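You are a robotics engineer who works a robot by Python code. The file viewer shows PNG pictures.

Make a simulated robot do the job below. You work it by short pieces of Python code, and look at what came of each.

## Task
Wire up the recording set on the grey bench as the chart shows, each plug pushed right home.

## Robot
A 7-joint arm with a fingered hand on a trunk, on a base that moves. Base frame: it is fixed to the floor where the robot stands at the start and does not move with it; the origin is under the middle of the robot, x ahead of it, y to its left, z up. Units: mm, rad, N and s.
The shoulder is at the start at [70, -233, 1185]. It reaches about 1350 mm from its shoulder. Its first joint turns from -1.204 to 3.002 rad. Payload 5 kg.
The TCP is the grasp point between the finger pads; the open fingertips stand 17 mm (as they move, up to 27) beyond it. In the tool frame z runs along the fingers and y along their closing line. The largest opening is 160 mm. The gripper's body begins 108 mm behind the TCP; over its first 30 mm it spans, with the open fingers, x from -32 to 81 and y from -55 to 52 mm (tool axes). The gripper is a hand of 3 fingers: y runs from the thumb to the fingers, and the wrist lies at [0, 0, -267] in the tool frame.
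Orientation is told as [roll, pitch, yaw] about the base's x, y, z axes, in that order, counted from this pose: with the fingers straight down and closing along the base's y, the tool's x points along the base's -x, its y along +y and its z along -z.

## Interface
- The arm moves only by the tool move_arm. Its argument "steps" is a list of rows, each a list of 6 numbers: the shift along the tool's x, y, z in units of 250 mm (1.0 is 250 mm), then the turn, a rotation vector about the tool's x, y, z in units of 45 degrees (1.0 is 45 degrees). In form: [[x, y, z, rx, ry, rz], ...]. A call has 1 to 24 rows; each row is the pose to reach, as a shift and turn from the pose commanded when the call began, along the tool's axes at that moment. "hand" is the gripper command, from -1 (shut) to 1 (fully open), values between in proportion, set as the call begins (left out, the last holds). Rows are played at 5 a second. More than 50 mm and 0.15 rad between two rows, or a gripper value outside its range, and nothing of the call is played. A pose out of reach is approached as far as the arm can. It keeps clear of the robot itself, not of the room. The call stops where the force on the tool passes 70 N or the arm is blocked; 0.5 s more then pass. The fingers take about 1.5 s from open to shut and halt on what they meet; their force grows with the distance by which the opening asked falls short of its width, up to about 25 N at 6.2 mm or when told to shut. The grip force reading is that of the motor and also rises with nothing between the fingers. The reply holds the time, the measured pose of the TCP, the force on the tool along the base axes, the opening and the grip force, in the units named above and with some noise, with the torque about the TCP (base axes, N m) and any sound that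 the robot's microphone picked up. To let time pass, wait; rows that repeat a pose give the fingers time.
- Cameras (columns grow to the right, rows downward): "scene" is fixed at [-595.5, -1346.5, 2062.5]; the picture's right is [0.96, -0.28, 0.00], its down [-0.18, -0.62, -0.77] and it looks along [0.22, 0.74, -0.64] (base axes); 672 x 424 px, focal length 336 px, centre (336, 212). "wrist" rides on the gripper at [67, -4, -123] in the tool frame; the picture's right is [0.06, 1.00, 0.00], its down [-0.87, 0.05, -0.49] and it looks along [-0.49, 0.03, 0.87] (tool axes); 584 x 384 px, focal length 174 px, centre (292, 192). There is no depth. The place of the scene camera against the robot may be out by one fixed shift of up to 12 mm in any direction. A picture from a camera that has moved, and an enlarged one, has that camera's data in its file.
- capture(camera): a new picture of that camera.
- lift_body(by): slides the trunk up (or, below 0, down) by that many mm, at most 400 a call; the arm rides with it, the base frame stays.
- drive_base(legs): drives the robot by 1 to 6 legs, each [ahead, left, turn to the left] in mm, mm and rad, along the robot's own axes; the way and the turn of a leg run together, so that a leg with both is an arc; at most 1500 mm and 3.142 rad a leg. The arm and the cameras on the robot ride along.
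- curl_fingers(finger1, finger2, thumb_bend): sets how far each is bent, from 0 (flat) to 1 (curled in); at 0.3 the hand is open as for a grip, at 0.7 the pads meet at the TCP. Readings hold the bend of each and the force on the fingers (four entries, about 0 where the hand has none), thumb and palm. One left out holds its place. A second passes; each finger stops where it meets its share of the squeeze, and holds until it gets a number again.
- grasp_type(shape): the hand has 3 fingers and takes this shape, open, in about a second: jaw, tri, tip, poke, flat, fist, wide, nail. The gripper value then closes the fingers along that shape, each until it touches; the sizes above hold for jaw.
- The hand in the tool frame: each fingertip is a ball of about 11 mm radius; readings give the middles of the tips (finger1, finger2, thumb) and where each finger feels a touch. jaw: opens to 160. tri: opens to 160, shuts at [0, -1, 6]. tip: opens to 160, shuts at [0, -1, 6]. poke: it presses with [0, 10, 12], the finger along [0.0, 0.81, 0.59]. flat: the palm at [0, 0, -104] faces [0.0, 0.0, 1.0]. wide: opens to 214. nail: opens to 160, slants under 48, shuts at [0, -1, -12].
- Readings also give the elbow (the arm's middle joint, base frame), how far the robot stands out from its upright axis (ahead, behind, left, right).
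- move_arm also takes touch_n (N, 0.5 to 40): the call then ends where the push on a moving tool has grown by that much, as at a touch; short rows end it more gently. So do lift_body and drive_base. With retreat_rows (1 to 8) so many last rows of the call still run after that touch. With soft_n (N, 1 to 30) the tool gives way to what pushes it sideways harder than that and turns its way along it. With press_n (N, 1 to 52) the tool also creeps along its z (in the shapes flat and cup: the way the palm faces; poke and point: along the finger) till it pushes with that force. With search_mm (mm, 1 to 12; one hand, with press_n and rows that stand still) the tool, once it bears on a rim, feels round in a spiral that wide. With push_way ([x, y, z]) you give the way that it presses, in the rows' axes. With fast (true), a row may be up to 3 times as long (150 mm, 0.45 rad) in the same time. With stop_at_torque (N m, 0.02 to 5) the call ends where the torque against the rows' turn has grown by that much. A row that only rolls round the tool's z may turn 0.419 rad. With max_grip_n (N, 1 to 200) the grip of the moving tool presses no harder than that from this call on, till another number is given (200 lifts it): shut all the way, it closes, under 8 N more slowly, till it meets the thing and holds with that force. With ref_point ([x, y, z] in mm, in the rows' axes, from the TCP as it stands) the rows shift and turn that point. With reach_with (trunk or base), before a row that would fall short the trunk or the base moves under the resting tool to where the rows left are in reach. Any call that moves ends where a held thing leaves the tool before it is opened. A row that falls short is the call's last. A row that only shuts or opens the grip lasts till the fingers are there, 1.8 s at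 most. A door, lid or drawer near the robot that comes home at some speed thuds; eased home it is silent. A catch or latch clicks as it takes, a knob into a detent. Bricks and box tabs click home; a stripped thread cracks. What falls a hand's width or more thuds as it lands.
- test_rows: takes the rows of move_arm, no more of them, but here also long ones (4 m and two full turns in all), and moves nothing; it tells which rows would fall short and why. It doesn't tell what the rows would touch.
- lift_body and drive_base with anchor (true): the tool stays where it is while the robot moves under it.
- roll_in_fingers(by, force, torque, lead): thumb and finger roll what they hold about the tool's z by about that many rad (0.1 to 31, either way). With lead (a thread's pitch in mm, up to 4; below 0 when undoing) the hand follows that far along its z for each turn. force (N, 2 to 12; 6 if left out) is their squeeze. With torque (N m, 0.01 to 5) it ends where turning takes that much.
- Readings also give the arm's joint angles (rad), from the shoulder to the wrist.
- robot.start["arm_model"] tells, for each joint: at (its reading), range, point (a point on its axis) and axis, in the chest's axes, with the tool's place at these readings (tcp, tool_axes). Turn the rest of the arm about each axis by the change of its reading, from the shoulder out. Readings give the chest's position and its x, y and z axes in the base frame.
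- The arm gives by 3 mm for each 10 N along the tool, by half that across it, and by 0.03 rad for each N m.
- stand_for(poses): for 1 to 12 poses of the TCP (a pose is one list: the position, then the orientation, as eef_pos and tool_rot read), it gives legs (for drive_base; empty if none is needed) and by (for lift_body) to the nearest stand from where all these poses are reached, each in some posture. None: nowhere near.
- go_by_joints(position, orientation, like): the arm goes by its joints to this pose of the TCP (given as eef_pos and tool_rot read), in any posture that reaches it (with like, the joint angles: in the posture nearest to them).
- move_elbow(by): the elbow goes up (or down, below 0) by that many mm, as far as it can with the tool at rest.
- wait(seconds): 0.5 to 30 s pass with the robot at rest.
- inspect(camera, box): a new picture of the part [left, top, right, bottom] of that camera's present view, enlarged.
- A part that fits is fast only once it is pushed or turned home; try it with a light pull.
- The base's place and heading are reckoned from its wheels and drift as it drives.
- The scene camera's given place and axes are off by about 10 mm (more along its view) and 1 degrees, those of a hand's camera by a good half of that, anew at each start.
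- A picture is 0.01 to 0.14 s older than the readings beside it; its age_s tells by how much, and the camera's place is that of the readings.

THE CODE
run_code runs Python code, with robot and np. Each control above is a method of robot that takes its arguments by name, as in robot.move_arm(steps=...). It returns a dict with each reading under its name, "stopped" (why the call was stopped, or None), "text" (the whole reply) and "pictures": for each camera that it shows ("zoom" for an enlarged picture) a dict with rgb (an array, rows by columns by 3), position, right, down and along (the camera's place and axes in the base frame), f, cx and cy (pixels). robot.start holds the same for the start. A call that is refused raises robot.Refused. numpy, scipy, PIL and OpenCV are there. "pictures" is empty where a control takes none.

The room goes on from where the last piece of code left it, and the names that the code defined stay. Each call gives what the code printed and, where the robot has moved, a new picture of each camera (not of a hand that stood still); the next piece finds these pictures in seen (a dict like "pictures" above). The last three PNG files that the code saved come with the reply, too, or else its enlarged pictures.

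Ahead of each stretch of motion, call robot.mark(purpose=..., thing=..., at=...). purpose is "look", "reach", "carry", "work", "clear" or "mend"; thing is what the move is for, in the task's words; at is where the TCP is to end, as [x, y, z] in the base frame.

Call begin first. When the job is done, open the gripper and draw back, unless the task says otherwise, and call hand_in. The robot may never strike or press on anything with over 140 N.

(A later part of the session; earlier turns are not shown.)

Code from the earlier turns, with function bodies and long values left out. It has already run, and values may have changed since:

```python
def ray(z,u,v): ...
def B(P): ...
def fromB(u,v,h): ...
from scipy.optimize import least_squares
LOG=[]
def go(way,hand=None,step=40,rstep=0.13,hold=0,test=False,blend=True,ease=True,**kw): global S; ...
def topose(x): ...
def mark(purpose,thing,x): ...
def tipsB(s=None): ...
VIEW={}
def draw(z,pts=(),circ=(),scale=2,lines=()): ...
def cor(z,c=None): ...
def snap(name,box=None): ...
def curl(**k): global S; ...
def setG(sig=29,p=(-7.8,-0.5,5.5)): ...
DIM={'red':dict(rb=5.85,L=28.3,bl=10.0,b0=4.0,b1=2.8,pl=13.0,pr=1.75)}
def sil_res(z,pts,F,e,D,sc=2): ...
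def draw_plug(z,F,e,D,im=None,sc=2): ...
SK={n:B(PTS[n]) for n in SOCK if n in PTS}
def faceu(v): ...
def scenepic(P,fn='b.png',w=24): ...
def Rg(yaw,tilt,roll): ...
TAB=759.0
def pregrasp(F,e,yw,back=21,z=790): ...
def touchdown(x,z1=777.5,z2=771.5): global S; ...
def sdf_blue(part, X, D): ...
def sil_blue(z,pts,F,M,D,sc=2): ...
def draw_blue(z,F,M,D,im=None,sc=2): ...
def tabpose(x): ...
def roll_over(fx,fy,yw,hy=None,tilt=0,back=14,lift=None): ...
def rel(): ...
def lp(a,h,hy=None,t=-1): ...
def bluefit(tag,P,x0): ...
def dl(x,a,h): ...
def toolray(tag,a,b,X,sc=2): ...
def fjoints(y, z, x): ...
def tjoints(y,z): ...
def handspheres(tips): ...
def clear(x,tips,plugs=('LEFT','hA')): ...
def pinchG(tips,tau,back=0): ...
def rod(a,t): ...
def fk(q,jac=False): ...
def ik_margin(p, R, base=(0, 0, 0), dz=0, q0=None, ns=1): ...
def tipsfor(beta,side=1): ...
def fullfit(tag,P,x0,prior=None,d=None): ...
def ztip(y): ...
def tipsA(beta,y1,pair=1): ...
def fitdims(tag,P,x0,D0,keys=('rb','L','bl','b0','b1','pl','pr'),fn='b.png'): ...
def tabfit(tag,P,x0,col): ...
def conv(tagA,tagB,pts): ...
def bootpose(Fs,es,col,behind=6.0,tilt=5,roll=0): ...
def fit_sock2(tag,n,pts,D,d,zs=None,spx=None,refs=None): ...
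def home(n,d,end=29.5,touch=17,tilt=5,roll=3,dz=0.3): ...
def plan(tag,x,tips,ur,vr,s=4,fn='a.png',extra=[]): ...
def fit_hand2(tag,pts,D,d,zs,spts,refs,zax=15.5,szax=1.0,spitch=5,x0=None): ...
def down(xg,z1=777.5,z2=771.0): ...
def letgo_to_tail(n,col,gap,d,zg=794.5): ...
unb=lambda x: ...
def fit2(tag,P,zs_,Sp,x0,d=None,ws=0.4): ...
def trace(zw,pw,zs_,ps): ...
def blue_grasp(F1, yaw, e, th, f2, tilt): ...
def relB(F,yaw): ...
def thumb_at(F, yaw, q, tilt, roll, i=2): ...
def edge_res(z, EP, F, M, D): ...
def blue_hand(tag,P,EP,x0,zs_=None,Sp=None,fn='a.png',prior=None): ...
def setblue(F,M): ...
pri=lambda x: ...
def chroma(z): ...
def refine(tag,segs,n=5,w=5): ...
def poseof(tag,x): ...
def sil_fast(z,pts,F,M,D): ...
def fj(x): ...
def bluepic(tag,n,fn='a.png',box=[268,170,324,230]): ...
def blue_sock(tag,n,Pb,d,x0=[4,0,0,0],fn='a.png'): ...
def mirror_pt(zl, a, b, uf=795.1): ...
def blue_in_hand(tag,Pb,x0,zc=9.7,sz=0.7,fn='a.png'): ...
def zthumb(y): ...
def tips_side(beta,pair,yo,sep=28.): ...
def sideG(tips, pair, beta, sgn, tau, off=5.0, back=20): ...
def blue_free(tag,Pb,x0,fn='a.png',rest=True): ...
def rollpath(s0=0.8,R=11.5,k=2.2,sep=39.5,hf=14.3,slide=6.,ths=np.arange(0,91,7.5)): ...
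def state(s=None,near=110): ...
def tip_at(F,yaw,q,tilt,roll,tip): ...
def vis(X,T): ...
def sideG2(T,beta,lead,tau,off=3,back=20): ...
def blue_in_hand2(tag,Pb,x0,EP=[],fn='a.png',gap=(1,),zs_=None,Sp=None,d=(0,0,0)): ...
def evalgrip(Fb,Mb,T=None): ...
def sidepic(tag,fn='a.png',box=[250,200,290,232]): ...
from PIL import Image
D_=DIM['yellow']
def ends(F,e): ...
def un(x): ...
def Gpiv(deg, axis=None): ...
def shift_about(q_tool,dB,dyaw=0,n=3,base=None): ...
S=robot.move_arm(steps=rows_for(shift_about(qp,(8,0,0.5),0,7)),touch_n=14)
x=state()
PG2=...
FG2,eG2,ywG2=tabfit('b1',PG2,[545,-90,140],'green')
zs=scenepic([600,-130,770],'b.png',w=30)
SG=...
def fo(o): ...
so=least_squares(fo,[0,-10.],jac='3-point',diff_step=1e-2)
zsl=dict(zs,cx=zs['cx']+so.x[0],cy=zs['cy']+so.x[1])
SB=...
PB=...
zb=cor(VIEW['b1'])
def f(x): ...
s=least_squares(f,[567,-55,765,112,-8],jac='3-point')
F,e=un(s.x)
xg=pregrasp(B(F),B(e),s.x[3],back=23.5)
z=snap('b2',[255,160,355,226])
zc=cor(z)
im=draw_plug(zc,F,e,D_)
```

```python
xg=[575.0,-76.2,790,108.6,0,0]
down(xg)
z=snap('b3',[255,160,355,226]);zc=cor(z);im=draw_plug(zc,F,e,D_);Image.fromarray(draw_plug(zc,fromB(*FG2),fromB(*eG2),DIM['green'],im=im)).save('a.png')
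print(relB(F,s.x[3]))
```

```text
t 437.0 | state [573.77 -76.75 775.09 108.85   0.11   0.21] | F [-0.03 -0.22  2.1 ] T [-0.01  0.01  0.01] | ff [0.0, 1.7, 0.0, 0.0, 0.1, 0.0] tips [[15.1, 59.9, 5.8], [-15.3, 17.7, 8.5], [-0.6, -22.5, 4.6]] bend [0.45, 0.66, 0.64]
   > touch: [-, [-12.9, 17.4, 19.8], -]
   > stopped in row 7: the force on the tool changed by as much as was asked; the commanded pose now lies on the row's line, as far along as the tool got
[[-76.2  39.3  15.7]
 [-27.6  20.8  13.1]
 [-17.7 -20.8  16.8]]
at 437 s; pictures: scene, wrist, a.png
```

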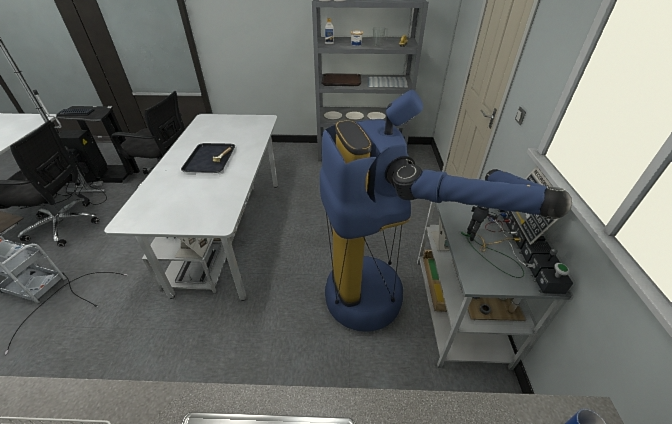

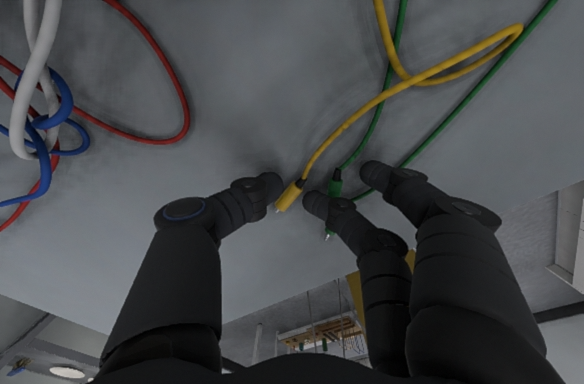

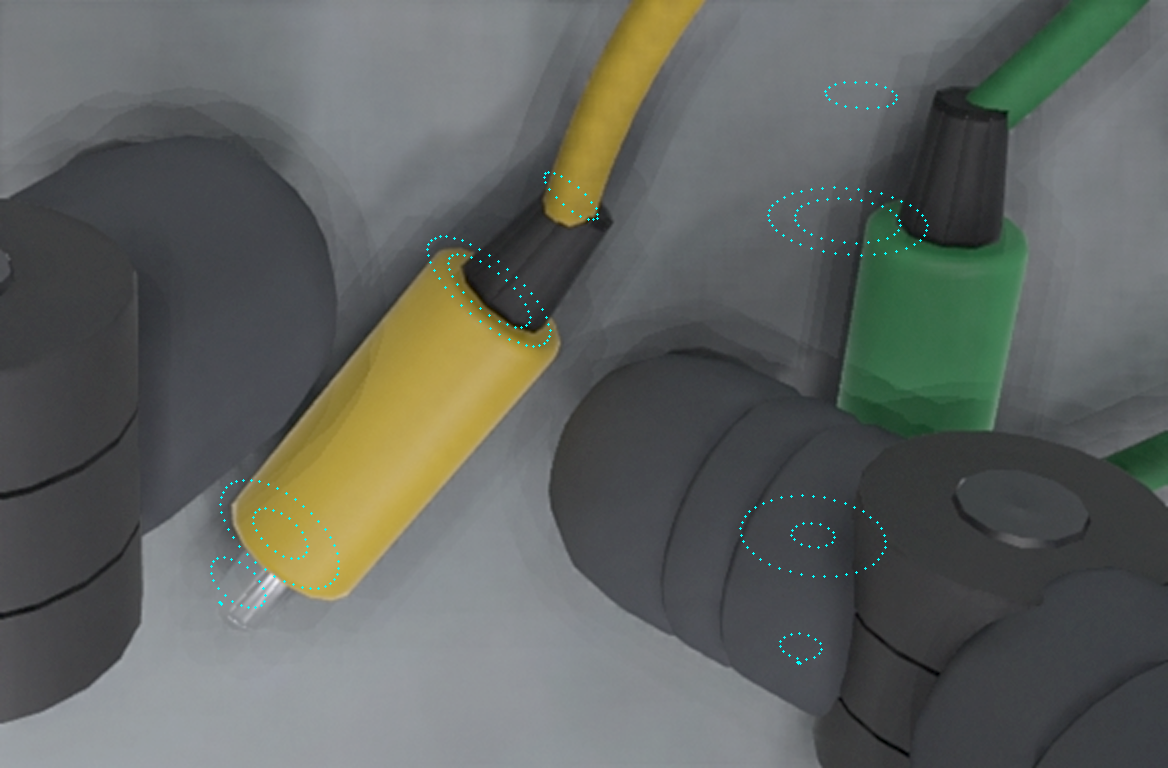

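```python
x=state();go([[x[0]+0.3,x[1]+0.2,x[2]-2.0,x[3],0,0]],step=2,ease=False)
curl(finger2=0.735,thumb_bend=0.72)
z=snap('b4',[255,165,340,222]);zc=cor(z);Image.fromarray(draw(zc)).save('a.png')
```

```text
t 438.0 | state [574.36 -77.27 773.02 108.78   0.    -0.37] | F [-0.19 -0.06  3.5 ] T [-0.05  0.03  0.  ] | ff [2.0, 0.2, 0.0, 0.0, 1.5, 0.0] tips [[15.1, 59.9, 5.8], [-14.3, 15.6, 6.0], [-0.6, -22.5, 4.6]] bend [0.45, 0.67, 0.64]
   > touch: [[12.5, 63.5, 18.2], -, [-2.7, -24.5, 19.2]]
t 439.3 | state [574.4  -77.44 772.67 108.75   0.01  -0.31] | F [-0.41 -0.35  2.5 ] T [-0.14  0.06 -0.04] | ff [2.7, 8.2, 0.1, 0.0, 8.4, 0.1] tips [[15.1, 59.9, 5.8], [-14.6, 8.1, 4.1], [0.5, -8.5, -0.3]] bend [0.45, 0.71, 0.68]
   > mean force: [0.36, 0.58, 4.73]
   > touch: [[13.5, 63.0, 17.8], [-11.7, 2.6, 11.0], [-5.8, -6.7, 11.4]]
at 439 s; pictures: scene, wrist, a.png
```

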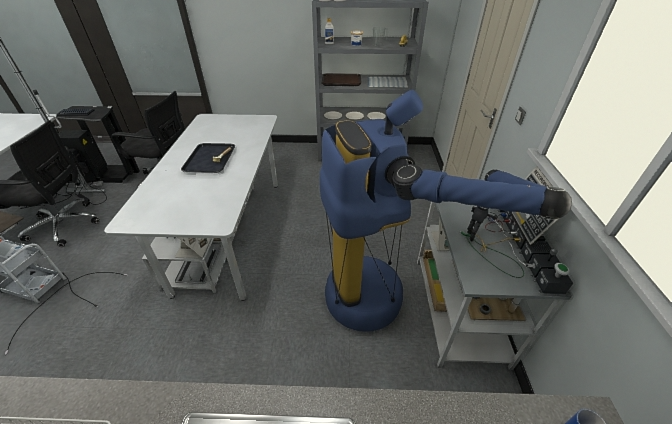

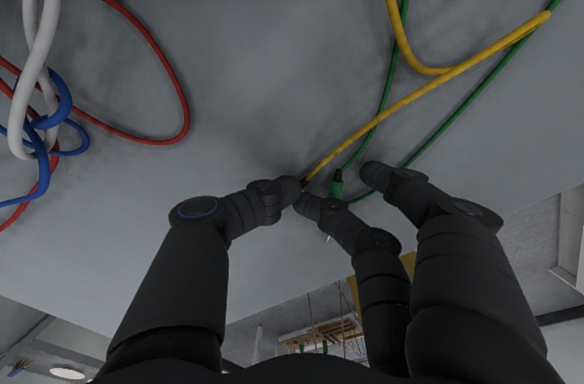

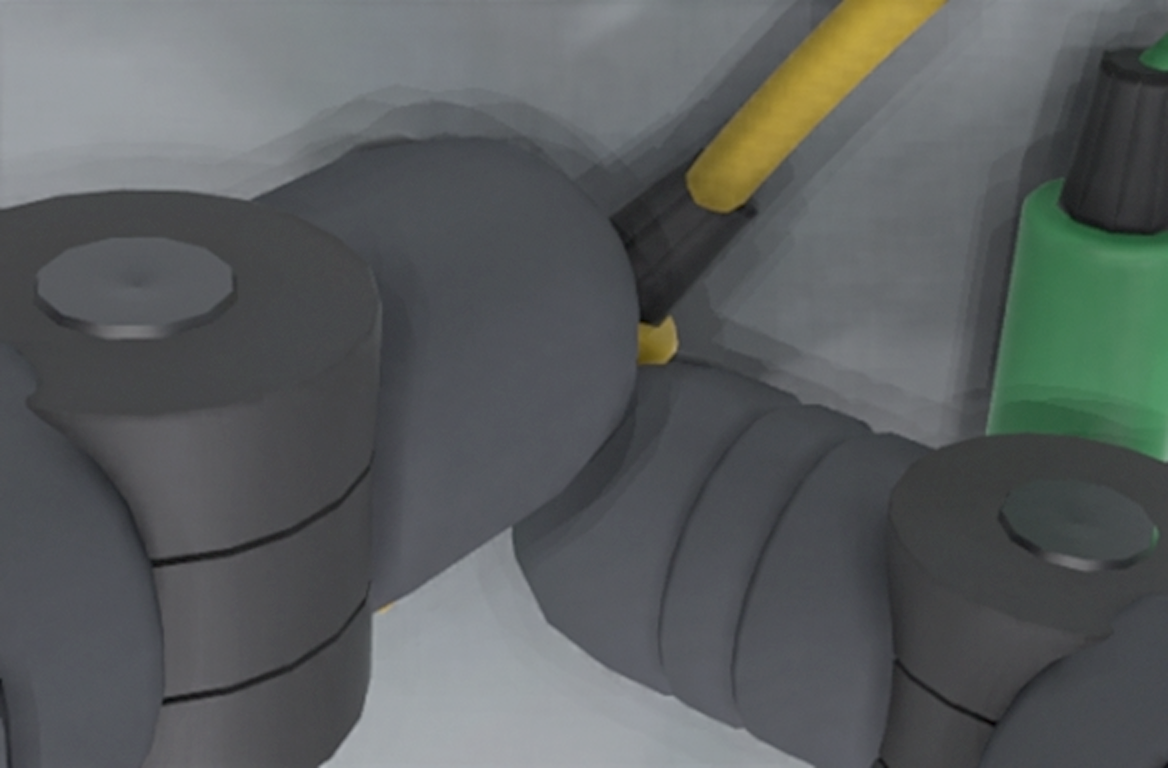

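```python
k=SK['POW'];mark('carry','yellow plug',[k[0]-25,k[1],809,0,0,0])
x=state();go([[x[0],x[1],x[2]+26,x[3],0,0]],step=7,hold=1)
z=snap('b5',[255,165,340,222]);zc=cor(z);Image.fromarray(draw(zc)).save('a.png')
zs=scenepic([575,-90,785],'b.png',w=16)
```

```text
t 440.7 | state [573.7  -76.14 784.39 108.88   0.12  -0.44] | F [-0.69  0.82 -0.6 ] T [-0.03 -0.01  0.  ] | ff [0.0, 0.0, 0.0, 0.1, 0.0, 0.0] tips [[14.8, 60.1, 6.9], [-15.2, 4.1, 1.8], [0.3, -9.1, 2.5]] bend [0.45, 0.73, 0.71]
   > stopped in row 5: the held thing left the tool; the commanded pose is now the measured one
at 441 s; pictures: scene, wrist, a.png, b.png
```

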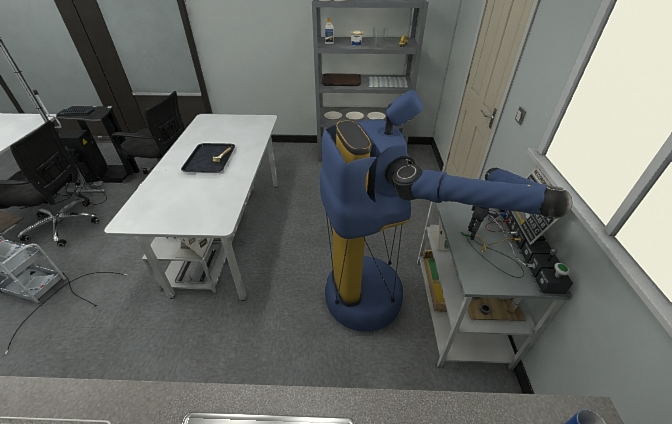

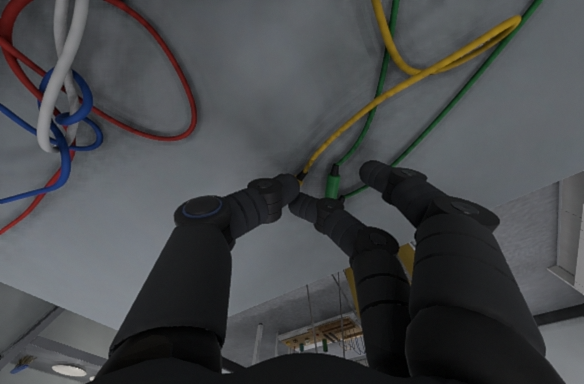

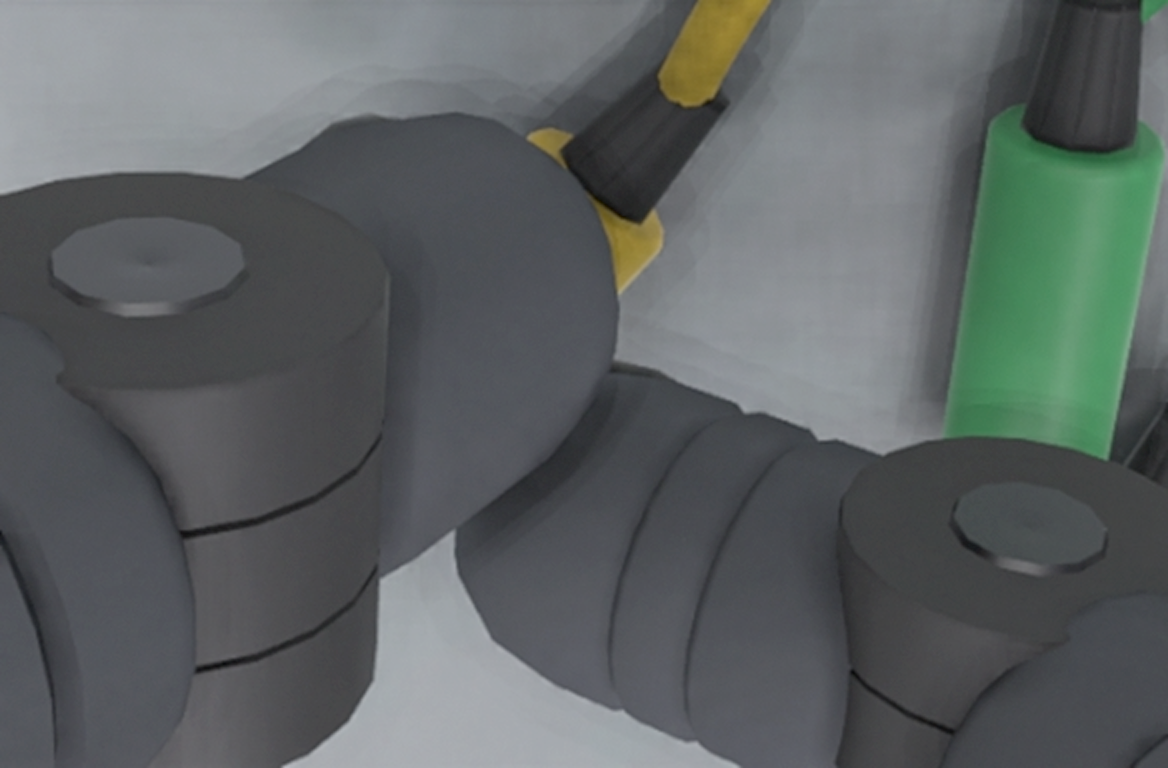

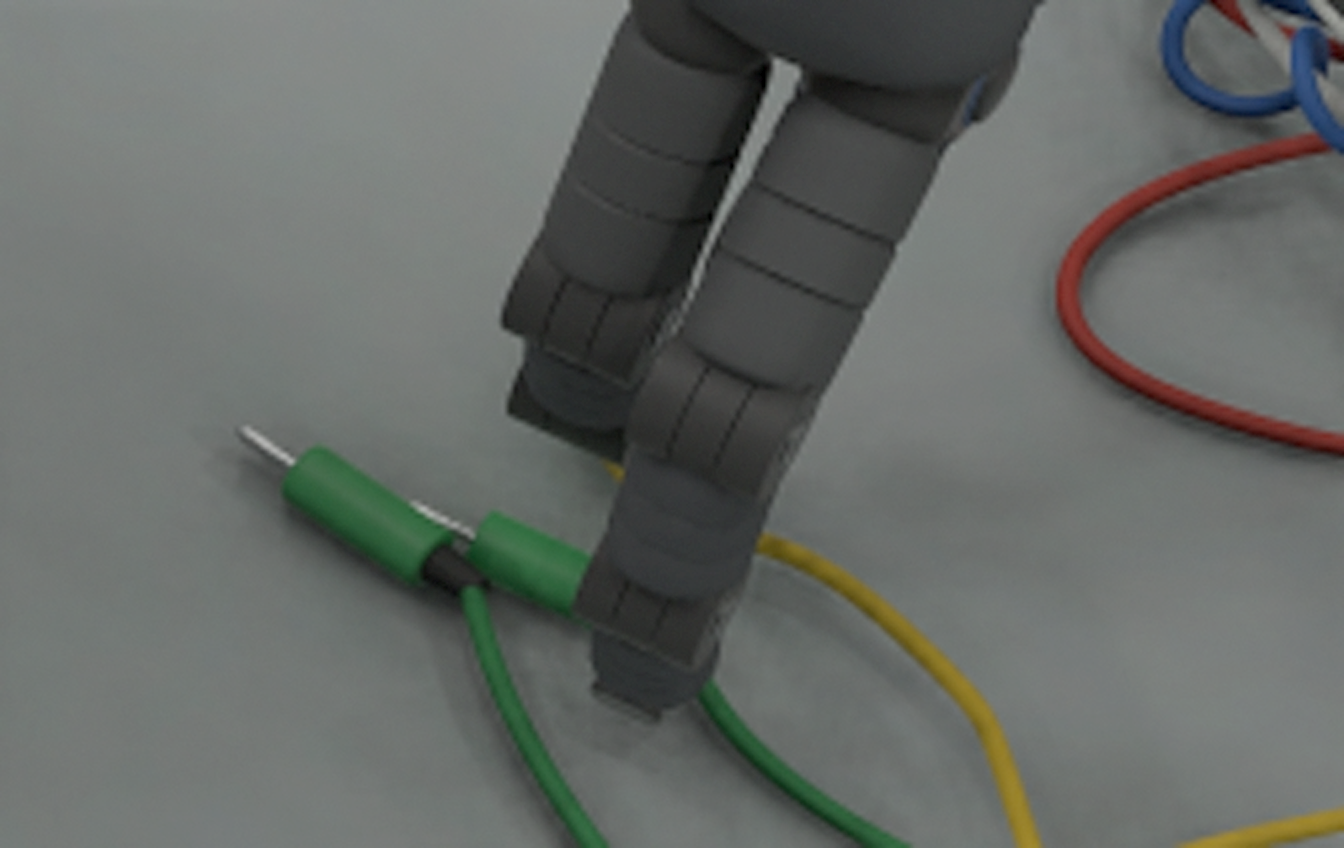

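```python
mark('mend','yellow plug',[575,-76,772,108,0,14])
setG(33,(-7.7,-0.6,5.4));x=state()
go([[x[0]+9,x[1]+10,x[2]+9,x[3]+2,0,14]],step=8,rstep=0.08)
curl(finger2=0.575,thumb_bend=0.75)
z=snap('b6',[255,160,355,226]);zc=cor(z);im=draw_plug(zc,F,e,D_);Image.fromarray(im).save('a.png')
print(tipsB())
```

```text
t 442.2 | state [583.32 -66.54 793.34 110.89  -0.04  14.03] | F [0.29 0.41 1.1 ] T [ 0.01 -0.02 -0.01] | ff [0.0, 0.0, 0.1, 0.0, 0.1, 0.1] tips [[14.8, 60.1, 6.9], [-15.2, 4.1, 1.8], [0.3, -9.1, 2.5]] bend [0.45, 0.73, 0.71]
t 443.4 | state [582.73 -67.95 792.21 110.84  -0.09  14.05] | F [0.09 0.03 0.5 ] T [ 0.01 -0.01  0.  ] | ff [0.0, 0.0, 0.1, 0.1, 0.0, 0.1] tips [[14.8, 60.1, 6.9], [-15.6, 36.0, 6.5], [0.0, -1.1, 0.0]] bend [0.45, 0.57, 0.76]
   > mean force: [0.25, -0.12, 0.35]
[[ 565.84 -129.95  800.22]
 [ 555.49  -92.56  799.66]
 [ 590.34  -71.66  796.34]]
at 443 s; pictures: scene, wrist, a.png
```

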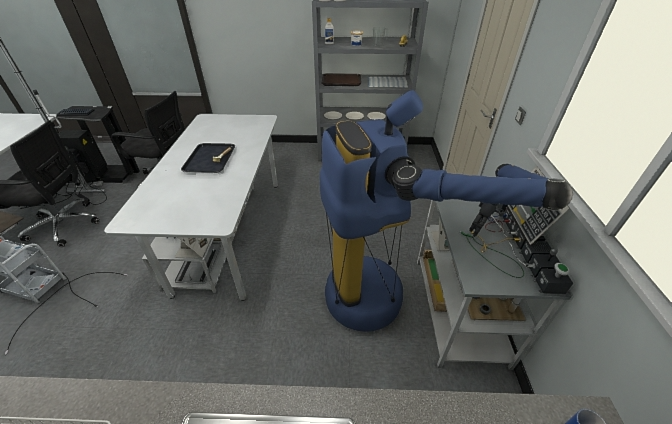

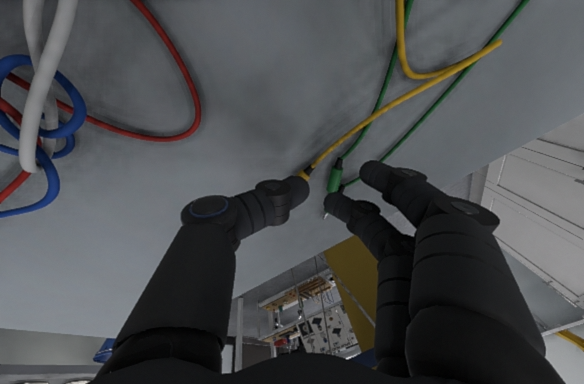

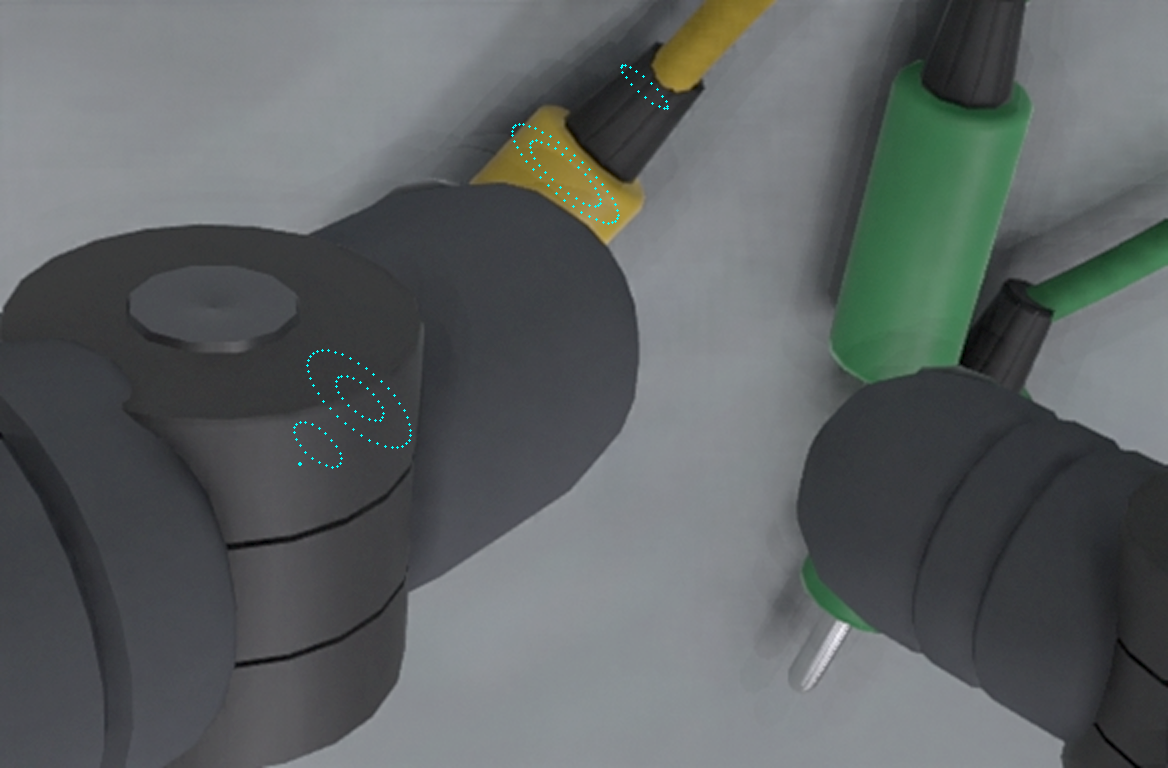

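```python
Pb6={'body':[(472,181),(505,146),(535,112),(555,105),(643,190),(641,208),(612,242)],'boot':[(657,42),(620,75),(578,110),(704,88),(675,128),(640,172)]}
FB_,eB,ywB=tabfit('b6',Pb6,[567,-55,107],'yellow')
PG2={'body':[(892,80),(862,215),(833,335),(1030,105),(997,225),(965,345),(850,375),(915,60)],'boot':[(1022,20),(1017,80),(943,10),(928,55)]}
FG2,eG2,ywG2=tabfit('b6',PG2,[540,-92,140],'green')
im=draw_plug(zc,fromB(*FB_),fromB(*eB),D_);Image.fromarray(draw_plug(zc,fromB(*FG2),fromB(*eG2),DIM['green'],im=im)).save('a.png')
setG(32,(-7.5,10.5,3.2))
def rel(x,tips,Fb,yw):
    p,R=topose(x);return ((np.array([p+R@np.array(t) for t in tips])-fromB(Fb[0],Fb[1],TAB))@Rg(yw,0,0)).round(1)
xg=pregrasp(FB_,eB,ywB,back=23.5);xg[5]=13;xg[2]=771.2
l=np.array([-np.sin(np.radians(ywB)),np.cos(np.radians(ywB))])
xg[0]-=l[0]*3.5;xg[1]-=l[1]*3.5
print(xg);print(rel(xg,S['fingertips']+[[-15,22,6.4],[-15,29,6.5]],FB_,ywB));print(rel(xg,S['fingertips']+[[-15,29,6.5]],FG2,ywG2));print(clear(xg,S['fingertips']))
```

```text
b6 yellow [568.83 -56.66 105.62] res [ 0.1   0.11  0.25  0.04 -0.08  0.08  0.37  0.22 -0.01 -0.13  0.06  0.13
 -0.01]
b6 green [538.65 -95.43 143.04] res [ 0.21 -0.04 -0.05 -0.03 -0.02  0.24  0.45  0.26  0.21  0.41  0.31  0.02]
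[np.float64(578.5300398119233), np.float64(-78.35324798805091), 771.2, np.float64(105.62309943769866), 0, 13]
[[-68.7  26.8  15.4]
 [-30.1  22.5  14.8]
 [-23.7 -17.7  12.2]
 [-23.2  10.6  12.2]
 [-26.9  16.4  13.4]]
[[-39.1  13.9  15.4]
 [-11.1 -12.9  14.8]
 [-30.4 -48.8  12.2]
 [-12.2 -19.7  13.4]]
{'table': (0.2, 'th0'), 'box': (107.5, 'cam'), 'LEFT': (328.1, 'th1'), 'hA': (92.8, 'th1'), 'chart': (110.5, 'cam')}
at 443 s; pictures: a.png
```

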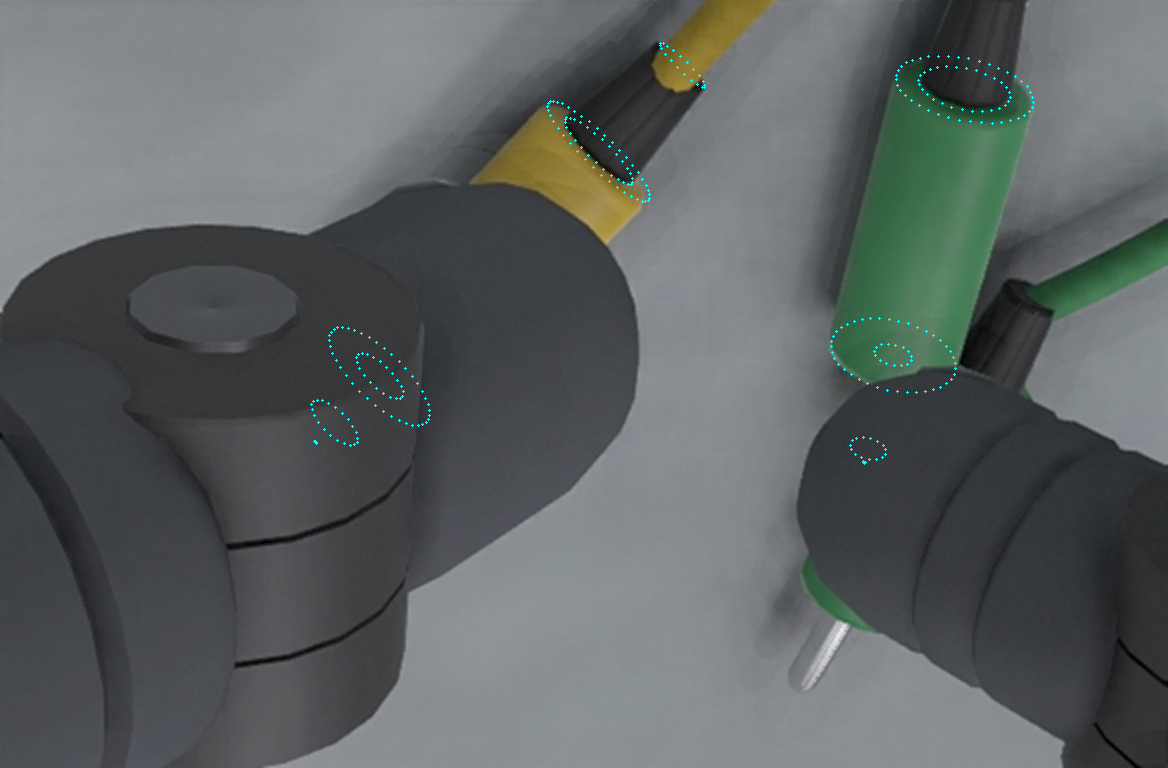

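```python
setG(30,(-7.5,10.5,3.2))
xg=pregrasp(FB_,eB,ywB,back=22.3);xg[5]=13;xg[0]-=l[0]*3.5;xg[1]-=l[1]*3.5
print(rel(xg[:2]+[771.2]+xg[3:],S['fingertips']+[[-15,22,6.4],[-15,29,6.5]],FB_,ywB))
touchdown(xg,776.5,769.5)
z=snap('b7',[260,160,360,226]);zc=cor(z);im=draw_plug(zc,fromB(*FB_),fromB(*eB),D_);Image.fromarray(im).save('a.png')
print(relB(fromB(*FB_),ywB))
```

```text
[[-66.4  28.3  15.7]
 [-28.   22.7  14.9]
 [-23.  -17.7  12.2]
 [-21.6  10.6  12.2]
 [-25.1  16.5  13.4]]
t 446.1 | state [578.13 -74.81 773.69 105.61  -0.12  12.98] | F [-1.11 -1.1   3.4 ] T [-0.03  0.   -0.03] | ff [0.1, 0.1, 0.0, 0.0, 4.6, 0.1] tips [[14.8, 60.1, 6.9], [-15.6, 36.0, 6.5], [-0.6, -1.4, 0.2]] bend [0.45, 0.57, 0.75]
   > touch: [-, -, [7.2, -2.8, 13.4]]
   > stopped in row 7: the force on the tool changed by as much as was asked; the commanded pose now lies on the row's line, as far along as the tool got
[[-64.1  27.7  18.3]
 [-25.7  22.1  17.4]
 [-20.  -18.1  14.5]]
at 446 s; pictures: scene, wrist, a.png
```

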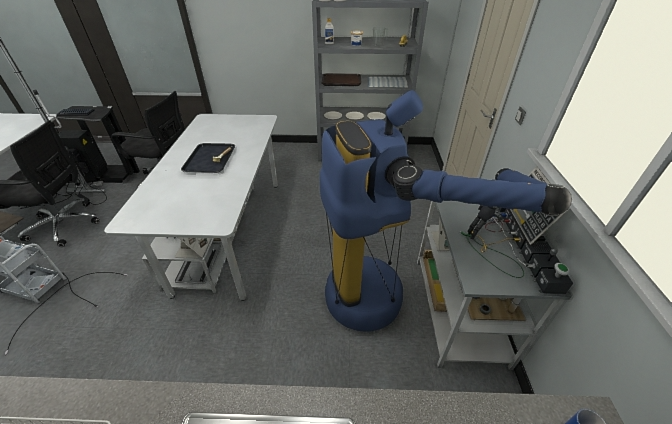

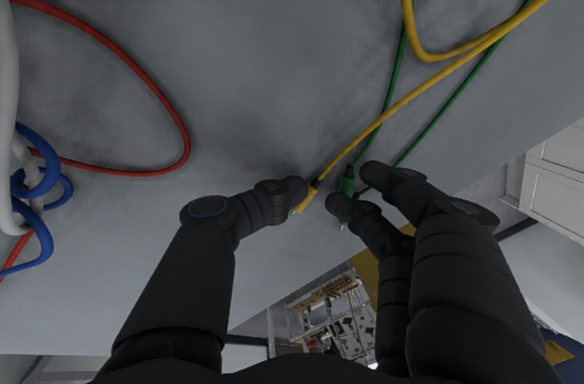

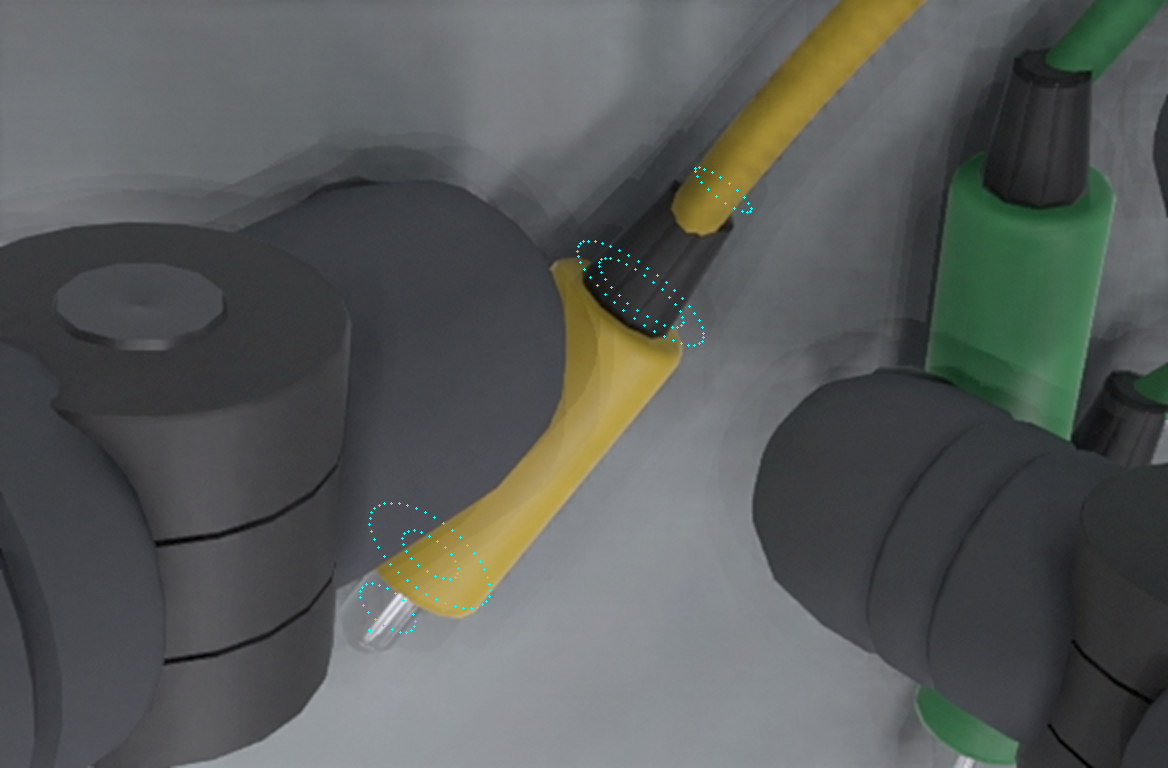

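```python
def intool(tag,a,b,xv):
    z=cor(VIEW[tag]);p,R=z['pose'];o,dd=ray(z,a/2,b/2);o=R.T@(o-p);dd=R.T@dd;return o+dd*(xv-o[0])/dd[0]
for tag,pts in (('b7',[(330,185),(360,178),(378,182)]),('b6',[(400,187),(430,180),(462,184)]),('y10',[(45,105),(80,92),(110,88)]),('y37',[(140,103),(190,94)]),('y12',[(85,88),(115,73),(140,76)])):
    print(tag,VIEW[tag]['tips'][2],[ (intool(tag,a,b,7.5)-VIEW[tag]['tips'][2]).round(1) for a,b in pts])
for yz in ((-22.4,5.2),(-7.5,3),(-1.1,0),(4.5,-4),(9,-8)):
    J=tjoints(*yz);v=J[0][0]-J[1][0];print(yz,[j[0].round(0) for j in J[:3]],np.degrees(np.arctan2(v[1],v[2])))
zs=scenepic([575,-75,775],'b.png',w=10)
```

```text
b7 [-0.6 -1.4  0.2] [array([ 8.1, -5.8,  9.7]), array([ 8.1, -3.7, 11.2]), array([ 8.1, -2.4, 10.7])]
b6 [ 0.  -1.1  0. ] [array([ 7.5, -5.3,  9.7]), array([ 7.5, -3.1, 11.2]), array([ 7.5, -0.8, 10.8])]
y10 [ -0.1 -25.9   4.9] [array([ 7.6, -7.3,  8.2]), array([ 7.6, -5.5, 10.5]), array([ 7.6, -3.7, 11.4])]
y37 [  0.1 -20.2   5.1] [array([ 7.4, -7.2,  9.1]), array([ 7.4, -4.3, 10.9])]
y12 [ -0.5 -23.1   7.6] [array([ 8. , -8.1,  8.5]), array([ 8. , -6.6, 11.2]), array([ 8. , -4.9, 10.9])]
(-22.4, 5.2) [array([  0., -22.,   5.]), array([  0., -33., -21.]), array([  0., -57., -52.])] 21.71290388107691
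(-7.5, 3) [array([ 0., -8.,  3.]), array([  0., -22., -21.]), array([  0., -51., -49.])] 30.676540234587964
(-1.1, 0) [array([ 0., -1.,  0.]), array([  0., -18., -22.]), array([  0., -50., -49.])] 37.33499048951512
(4.5, -4) [array([ 0.,  4., -4.]), array([  0., -15., -23.]), array([  0., -48., -48.])] 45.213391115815554
(9, -8) [array([ 0,  9, -8]), array([  0., -12., -24.]), array([  0., -47., -47.])] 53.221580370380615
at 446 s; pictures: b.png
```

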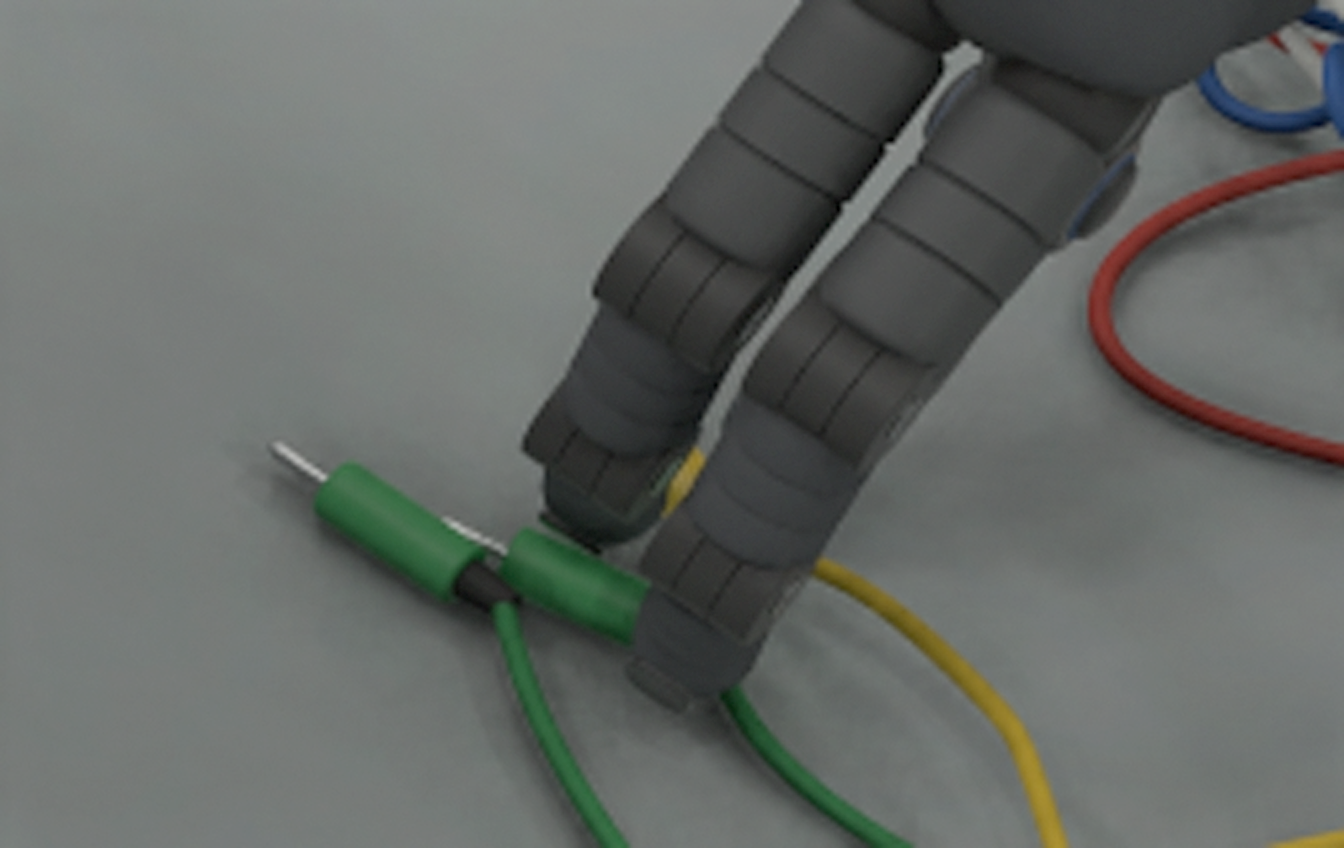

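```python
setG(33,(-7.7,-0.3,5.4))
for L_ in LOG:
    t=L_['t']
    if 9<t<17.5 or 58<t<66 or 144<t<160 or 176<t<186 or 208<t<216 or 436<t<441:
        print(t,state(L_).round(1),L_['bend'],L_['finger forces'],L_['fingertips'][1:],B(np.array(L_['wrist_force'])).round(1),[l for l in L_['text'].split('\n') if l.startswith('touch')])
```

```text
9.7 [698.1 293.7 776.   80.2   5.4   5.6] [0.45, 0.65, 0.65] [0.0, 0.0, 0.0, 0.0, 0.0, 0.0] [[-15.2, 21.6, 6.5], [-0.6, -22.1, 4.3]] [ 0.1  0.3 -0.5] []
11.0 [699.8 293.8 776.1  80.1   5.4   5.5] [0.45, 0.65, 0.66] [0.0, 0.0, 0.0, 0.0, 2.0, 0.2] [[-15.2, 21.6, 6.5], [-0.6, -22.1, 4.3]] [ 0.3 -0.9  2. ] ['touch: [-, -, [6.4, -24.1, 18.9]]']
12.2 [700.4 291.5 775.   82.6  -0.1   0.1] [0.45, 0.65, 0.65] [0.1, 0.0, 0.1, 0.0, 0.0, 0.0] [[-15.2, 21.6, 6.5], [-0.6, -22.1, 4.3]] [-0.2  0.3  0.2] []
13.9 [699.5 291.6 773.6  82.6  -0.1   0.1] [0.45, 0.65, 0.65] [0.0, 0.0, 0.0, 0.0, 0.5, 0.0] [[-15.2, 21.6, 6.5], [-0.6, -22.1, 4.3]] [-0.1  1.1  1.1] ['touch: [-, -, [-0.8, -25.2, 18.8]]']
14.9 [699.3 291.5 774.   82.6  -0.1   0.1] [0.45, 0.72, 0.7] [0.0, 8.1, 0.0, 0.1, 7.1, 0.0] [[-15.5, 7.3, 3.6], [0.1, -10.7, 4.8]] [-1.3 -0.1  1.8] ['touch: [-, [-10.1, 3.3, 13.8], [-4.2, -4.8, 10.2]]']
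16.2 [699.1 293.6 799.1  82.6  -0.1   0.1] [0.45, 0.72, 0.69] [0.1, 8.7, 0.0, 0.0, 8.4, 0.1] [[-15.2, 5.6, 3.9], [0.0, -12.1, 3.9]] [-0.5  0.3 -0.3] ['touch: [-, [-9.2, 2.9, 14.8], [-4.3, -5.5, 9.2]]']
58.7 [711.8 289.2 792.9  99.1   0.1   0.4] [0.45, 0.64, 0.65] [0.0, 0.1, 0.1, 0.0, 0.0, 0.1] [[-14.9, 22.4, 6.9], [-0.2, -21.8, 5.2]] [-0.1 -0.4 -0.7] []
59.5 [711.5 290.1 777.5  99.5   0.    0. ] [0.45, 0.65, 0.65] [0.0, 0.0, 0.1, 0.0, 0.0, 0.1] [[-15.0, 21.8, 5.5], [-0.2, -21.8, 5.2]] [ 0.1 -0.8 -0.2] []
61.8 [709.9 289.6 773.3  99.    0.2  -0. ] [0.45, 0.65, 0.65] [0.2, 0.0, 0.0, 0.0, 0.8, 0.0] [[-15.0, 21.8, 5.5], [-0.2, -21.8, 5.2]] [0.2 0.2 0.9] ['touch: [-, -, [1.9, -25.0, 19.0]]']
63.0 [709.9 289.4 773.3  99.    0.1   0.1] [0.45, 0.72, 0.71] [0.1, 8.5, 0.0, 0.0, 8.3, 0.0] [[-14.9, 7.3, 4.1], [0.5, -8.8, 3.0]] [-1.  -0.4  0.7] ['touch: [-, [-9.6, 3.1, 14.9], [-3.8, -5.4, 9.6]]']
64.3 [710.7 291.2 796.7  99.    0.2  -0. ] [0.45, 0.72, 0.7] [0.0, 8.9, 0.0, 0.1, 8.7, 0.1] [[-14.9, 7.3, 4.1], [-0.1, -9.7, 2.7]] [-0.3  0.1  0.1] ['touch: [-, [-9.3, 2.5, 14.9], [-3.8, -5.5, 9.0]]']
144.1 [513.8 172.  790.6 168.9   0.1   0.2] [0.79, 0.65, 0.66] [0.0, 0.0, 0.0, 0.1, 0.0, 0.0] [[-14.5, 20.3, 5.3], [0.2, -21.4, 5.3]] [-0.2 -0.9  0.1] []
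144.7 [514.7 172.4 783.  168.8   0.1   0.2] [0.79, 0.65, 0.66] [0.0, 0.1, 0.0, 0.0, 0.1, 0.1] [[-14.5, 20.3, 5.3], [0.2, -21.4, 5.3]] [ 0.3 -0.3 -0.3] []
145.6 [514.4 172.5 783.2 168.8   0.1   0.2] [0.78, 0.7, 0.7] [0.0, 0.2, 0.0, 0.1, 0.1, 0.0] [[-14.3, 11.1, 6.4], [0.2, -14.7, 5.6]] [0.5 0.7 0.7] []
146.3 [514.7 172.2 782.4 168.8   0.1   0.2] [0.78, 0.7, 0.7] [0.1, 1.1, 0.0, 0.0, 0.0, 0.0] [[-14.9, 10.5, 5.7], [0.2, -14.7, 5.6]] [-0.3 -0.2  1.3] ['touch: [-, [-9.7, 4.1, 10.3], -]']
147.6 [516.2 173.4 784.  168.8   0.2   0.1] [0.77, 0.72, 0.7] [0.0, 9.4, 0.0, 0.0, 18.1, 0.0] [[-14.6, 6.4, 5.2], [-0.4, -11.3, 3.8]] [ 0.1 -0.4  4.7] ['touch: [-, [-10.4, 3.4, 14.5], [1.5, -8.1, 6.9]]']
148.9 [516.  173.  781.3 168.9   0.1   0.2] [0.52, 0.54, 0.72] [1.1, 0.4, 0.0, 0.0, 0.0, 0.0] [[-15.2, 42.1, 9.4], [-0.1, -8.5, 3.7]] [0.7 0.3 0.1] ['touch: [[6.6, 46.4, 15.1], [-5.5, 38.0, 10.8], -]']
150.5 [515.4 171.4 800.1 164.6  -0.2  -0. ] [0.5, 0.62, 0.71] [0.1, 0.0, 0.1, 0.0, 0.0, 0.0] [[-15.3, 25.9, 7.0], [-1.1, -7.2, 3.3]] [ 0.9 -0.3  0.5] []
151.3 [515.4 171.4 800.2 164.6  -0.2  -0. ] [0.45, 0.66, 0.65] [0.0, 0.1, 0.0, 0.0, 0.0, 0.1] [[-15.1, 20.1, 6.0], [0.1, -21.9, 5.1]] [0.1 0.7 0.2] []
153.8 [560.2 281.2 793.3 102.6   0.    0.2] [0.45, 0.66, 0.65] [0.0, 0.0, 0.0, 0.1, 0.0, 0.0] [[-15.1, 20.1, 6.0], [0.1, -21.9, 5.1]] [-0.3  0.3  0.1] []
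154.7 [561.8 281.6 778.2 102.2  -0.   -0.2] [0.45, 0.66, 0.65] [0.0, 0.0, 0.0, 0.0, 0.1, 0.1] [[-15.1, 20.1, 6.0], [0.1, -21.9, 5.1]] [0.4 0.  0.7] []
156.8 [561.8 282.8 774.4 102.2  -0.   -0.2] [0.45, 0.66, 0.65] [0.0, 0.0, 0.0, 0.0, 1.5, 0.1] [[-15.1, 20.1, 6.0], [0.1, -21.9, 5.1]] [ 0.  -0.1  1.7] ['touch: [-, -, [-2.2, -25.4, 19.1]]']
158.0 [561.8 282.7 774.5 102.3   0.    0.2] [0.45, 0.71, 0.71] [0.0, 8.6, 0.0, 0.0, 8.1, 0.1] [[-15.2, 8.0, 3.9], [-0.2, -9.3, 3.1]] [-0.8 -0.3  0.2] ['touch: [-, [-8.8, 3.8, 14.7], [-3.7, -3.6, 9.4]]']
159.4 [562.1 282.6 796.7 102.3   0.1   0.1] [0.45, 0.71, 0.71] [0.0, 9.0, 0.0, 0.0, 8.5, 0.0] [[-15.2, 8.0, 3.9], [-0.2, -9.3, 3.1]] [ 0.1 -0.2  0.1] ['touch: [-, [-8.8, 4.5, 14.8], [-4.2, -4.7, 9.2]]']
176.1 [ 766.1 -113.   801.9    0.8    4.8    3.2] [0.45, 0.7, 0.71] [0.0, 0.0, 0.0, 0.0, 0.0, 0.0] [[-15.1, 9.1, 6.8], [-0.1, -10.0, 3.8]] [-0.   0.4  1.1] []
177.9 [748.2 -96.4 791.5 -40.1   0.5   1.6] [0.45, 0.7, 0.71] [0.0, 0.0, 0.1, 0.0, 0.1, 0.0] [[-15.1, 9.1, 6.8], [-0.1, -10.0, 3.8]] [ 0.3 -0.7 -0.2] []
178.7 [748.2 -96.5 791.6 -40.1   0.4   1.6] [0.45, 0.65, 0.65] [0.1, 0.0, 0.0, 0.0, 0.1, 0.0] [[-15.0, 19.8, 5.9], [0.3, -22.2, 4.8]] [-0.1  0.3 -0.4] []
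179.6 [746.7 -92.9 778.5 -40.8  -0.2   1.5] [0.45, 0.65, 0.65] [0.0, 0.1, 0.0, 0.0, 0.0, 0.0] [[-15.0, 19.8, 5.9], [0.3, -22.2, 4.8]] [-0.4  1.3 -0.3] []
181.7 [745.9 -95.  774.4 -40.8  -0.1   1.6] [0.45, 0.65, 0.64] [0.1, 0.0, 0.0, 0.1, 0.0, 0.0] [[-15.0, 19.8, 5.9], [0.2, -22.8, 5.7]] [-0.3 -0.3  0.1] []
182.9 [746.  -95.1 774.6 -40.8  -0.1   1.6] [0.45, 0.71, 0.73] [0.0, 10.4, 0.0, 0.0, 11.2, 0.0] [[-15.2, 8.8, 3.9], [0.7, -5.8, 2.1]] [ 0.  -0.4  1.3] ['touch: [-, [-9.5, 6.1, 14.5], [-4.9, -3.3, 10.8]]']
184.3 [743.8 -98.8 802.5 -36.1  -0.1   1.6] [0.45, 0.71, 0.73] [0.0, 10.9, 0.0, 0.0, 11.0, 0.0] [[-15.0, 10.4, 4.2], [0.6, -4.9, 1.4]] [ 0.1 -0.6 -0.1] ['touch: [-, [-8.3, 5.9, 15.0], [-5.2, -1.7, 10.7]]']
209.0 [641.1 177.2 792.5 114.7  -0.3   0.1] [0.45, 0.65, 0.65] [0.0, 0.0, 0.1, 0.0, 0.0, 0.1] [[-15.1, 21.6, 6.1], [-0.9, -22.2, 4.9]] [ 0.1 -0.1 -0.2] []
209.7 [640.5 176.2 776.6 113.8   0.3   0.1] [0.45, 0.65, 0.65] [0.1, 0.0, 0.0, 0.0, 0.0, 0.0] [[-15.1, 21.6, 6.1], [-0.9, -22.2, 4.9]] [-0.3  0.3  0.2] []
211.4 [640.3 173.6 773.4 113.9  -0.4  -0.2] [0.45, 0.65, 0.65] [0.1, 0.0, 0.1, 0.0, 1.8, 0.0] [[-15.1, 21.6, 6.1], [-0.9, -22.2, 4.9]] [0.5 0.5 2.2] ['touch: [-, -, [-4.2, -25.0, 19.7]]']
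212.5 [640.2 173.5 773.1 113.9  -0.4  -0.2] [0.45, 0.72, 0.72] [0.0, 8.5, 0.1, 0.0, 8.5, 0.1] [[-14.8, 6.7, 3.6], [-0.2, -7.8, 3.7]] [0.6 0.2 0.5] ['touch: [-, [-9.6, 4.1, 14.3], [-4.0, -2.5, 8.3]]']
213.9 [640.6 174.7 797.6 113.9   0.2   0.3] [0.45, 0.72, 0.72] [0.1, 9.3, 0.1, 0.1, 9.0, 0.0] [[-14.8, 6.7, 3.6], [-0.2, -7.8, 3.7]] [ 0.4 -0.1 -0.4] ['touch: [-, [-9.6, 2.9, 14.8], [-4.4, -4.5, 7.9]]']
437.0 [574.9 -77.1 775.4 108.8   0.2   0.2] [0.45, 0.66, 0.64] [0.0, 1.7, 0.0, 0.0, 0.1, 0.0] [[-15.3, 17.7, 8.5], [-0.6, -22.5, 4.6]] [-0.  -0.2  2.1] ['touch: [-, [-12.9, 17.4, 19.8], -]']
438.0 [574.7 -75.8 773.8 108.8   0.1  -0.4] [0.45, 0.67, 0.64] [2.0, 0.2, 0.0, 0.0, 1.5, 0.0] [[-14.3, 15.6, 6.0], [-0.6, -22.5, 4.6]] [-0.2 -0.1  3.5] ['touch: [[12.5, 63.5, 18.2], -, [-2.7, -24.5, 19.2]]']
439.3 [574.8 -76.1 773.4 108.8   0.1  -0.3] [0.45, 0.71, 0.68] [2.7, 8.2, 0.1, 0.0, 8.4, 0.1] [[-14.6, 8.1, 4.1], [0.5, -8.5, -0.3]] [-0.4 -0.3  2.5] ['touch: [[13.5, 63.0, 17.8], [-11.7, 2.6, 11.0], [-5.8, -6.7, 11.4]]']
440.7 [573.6 -77.6 784.  108.9   0.1  -0.5] [0.45, 0.73, 0.71] [0.0, 0.0, 0.0, 0.1, 0.0, 0.0] [[-15.2, 4.1, 1.8], [0.3, -9.1, 2.5]] [-0.7  0.8 -0.6] []
at 446 s; pictures: none, as the robot has not moved
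```

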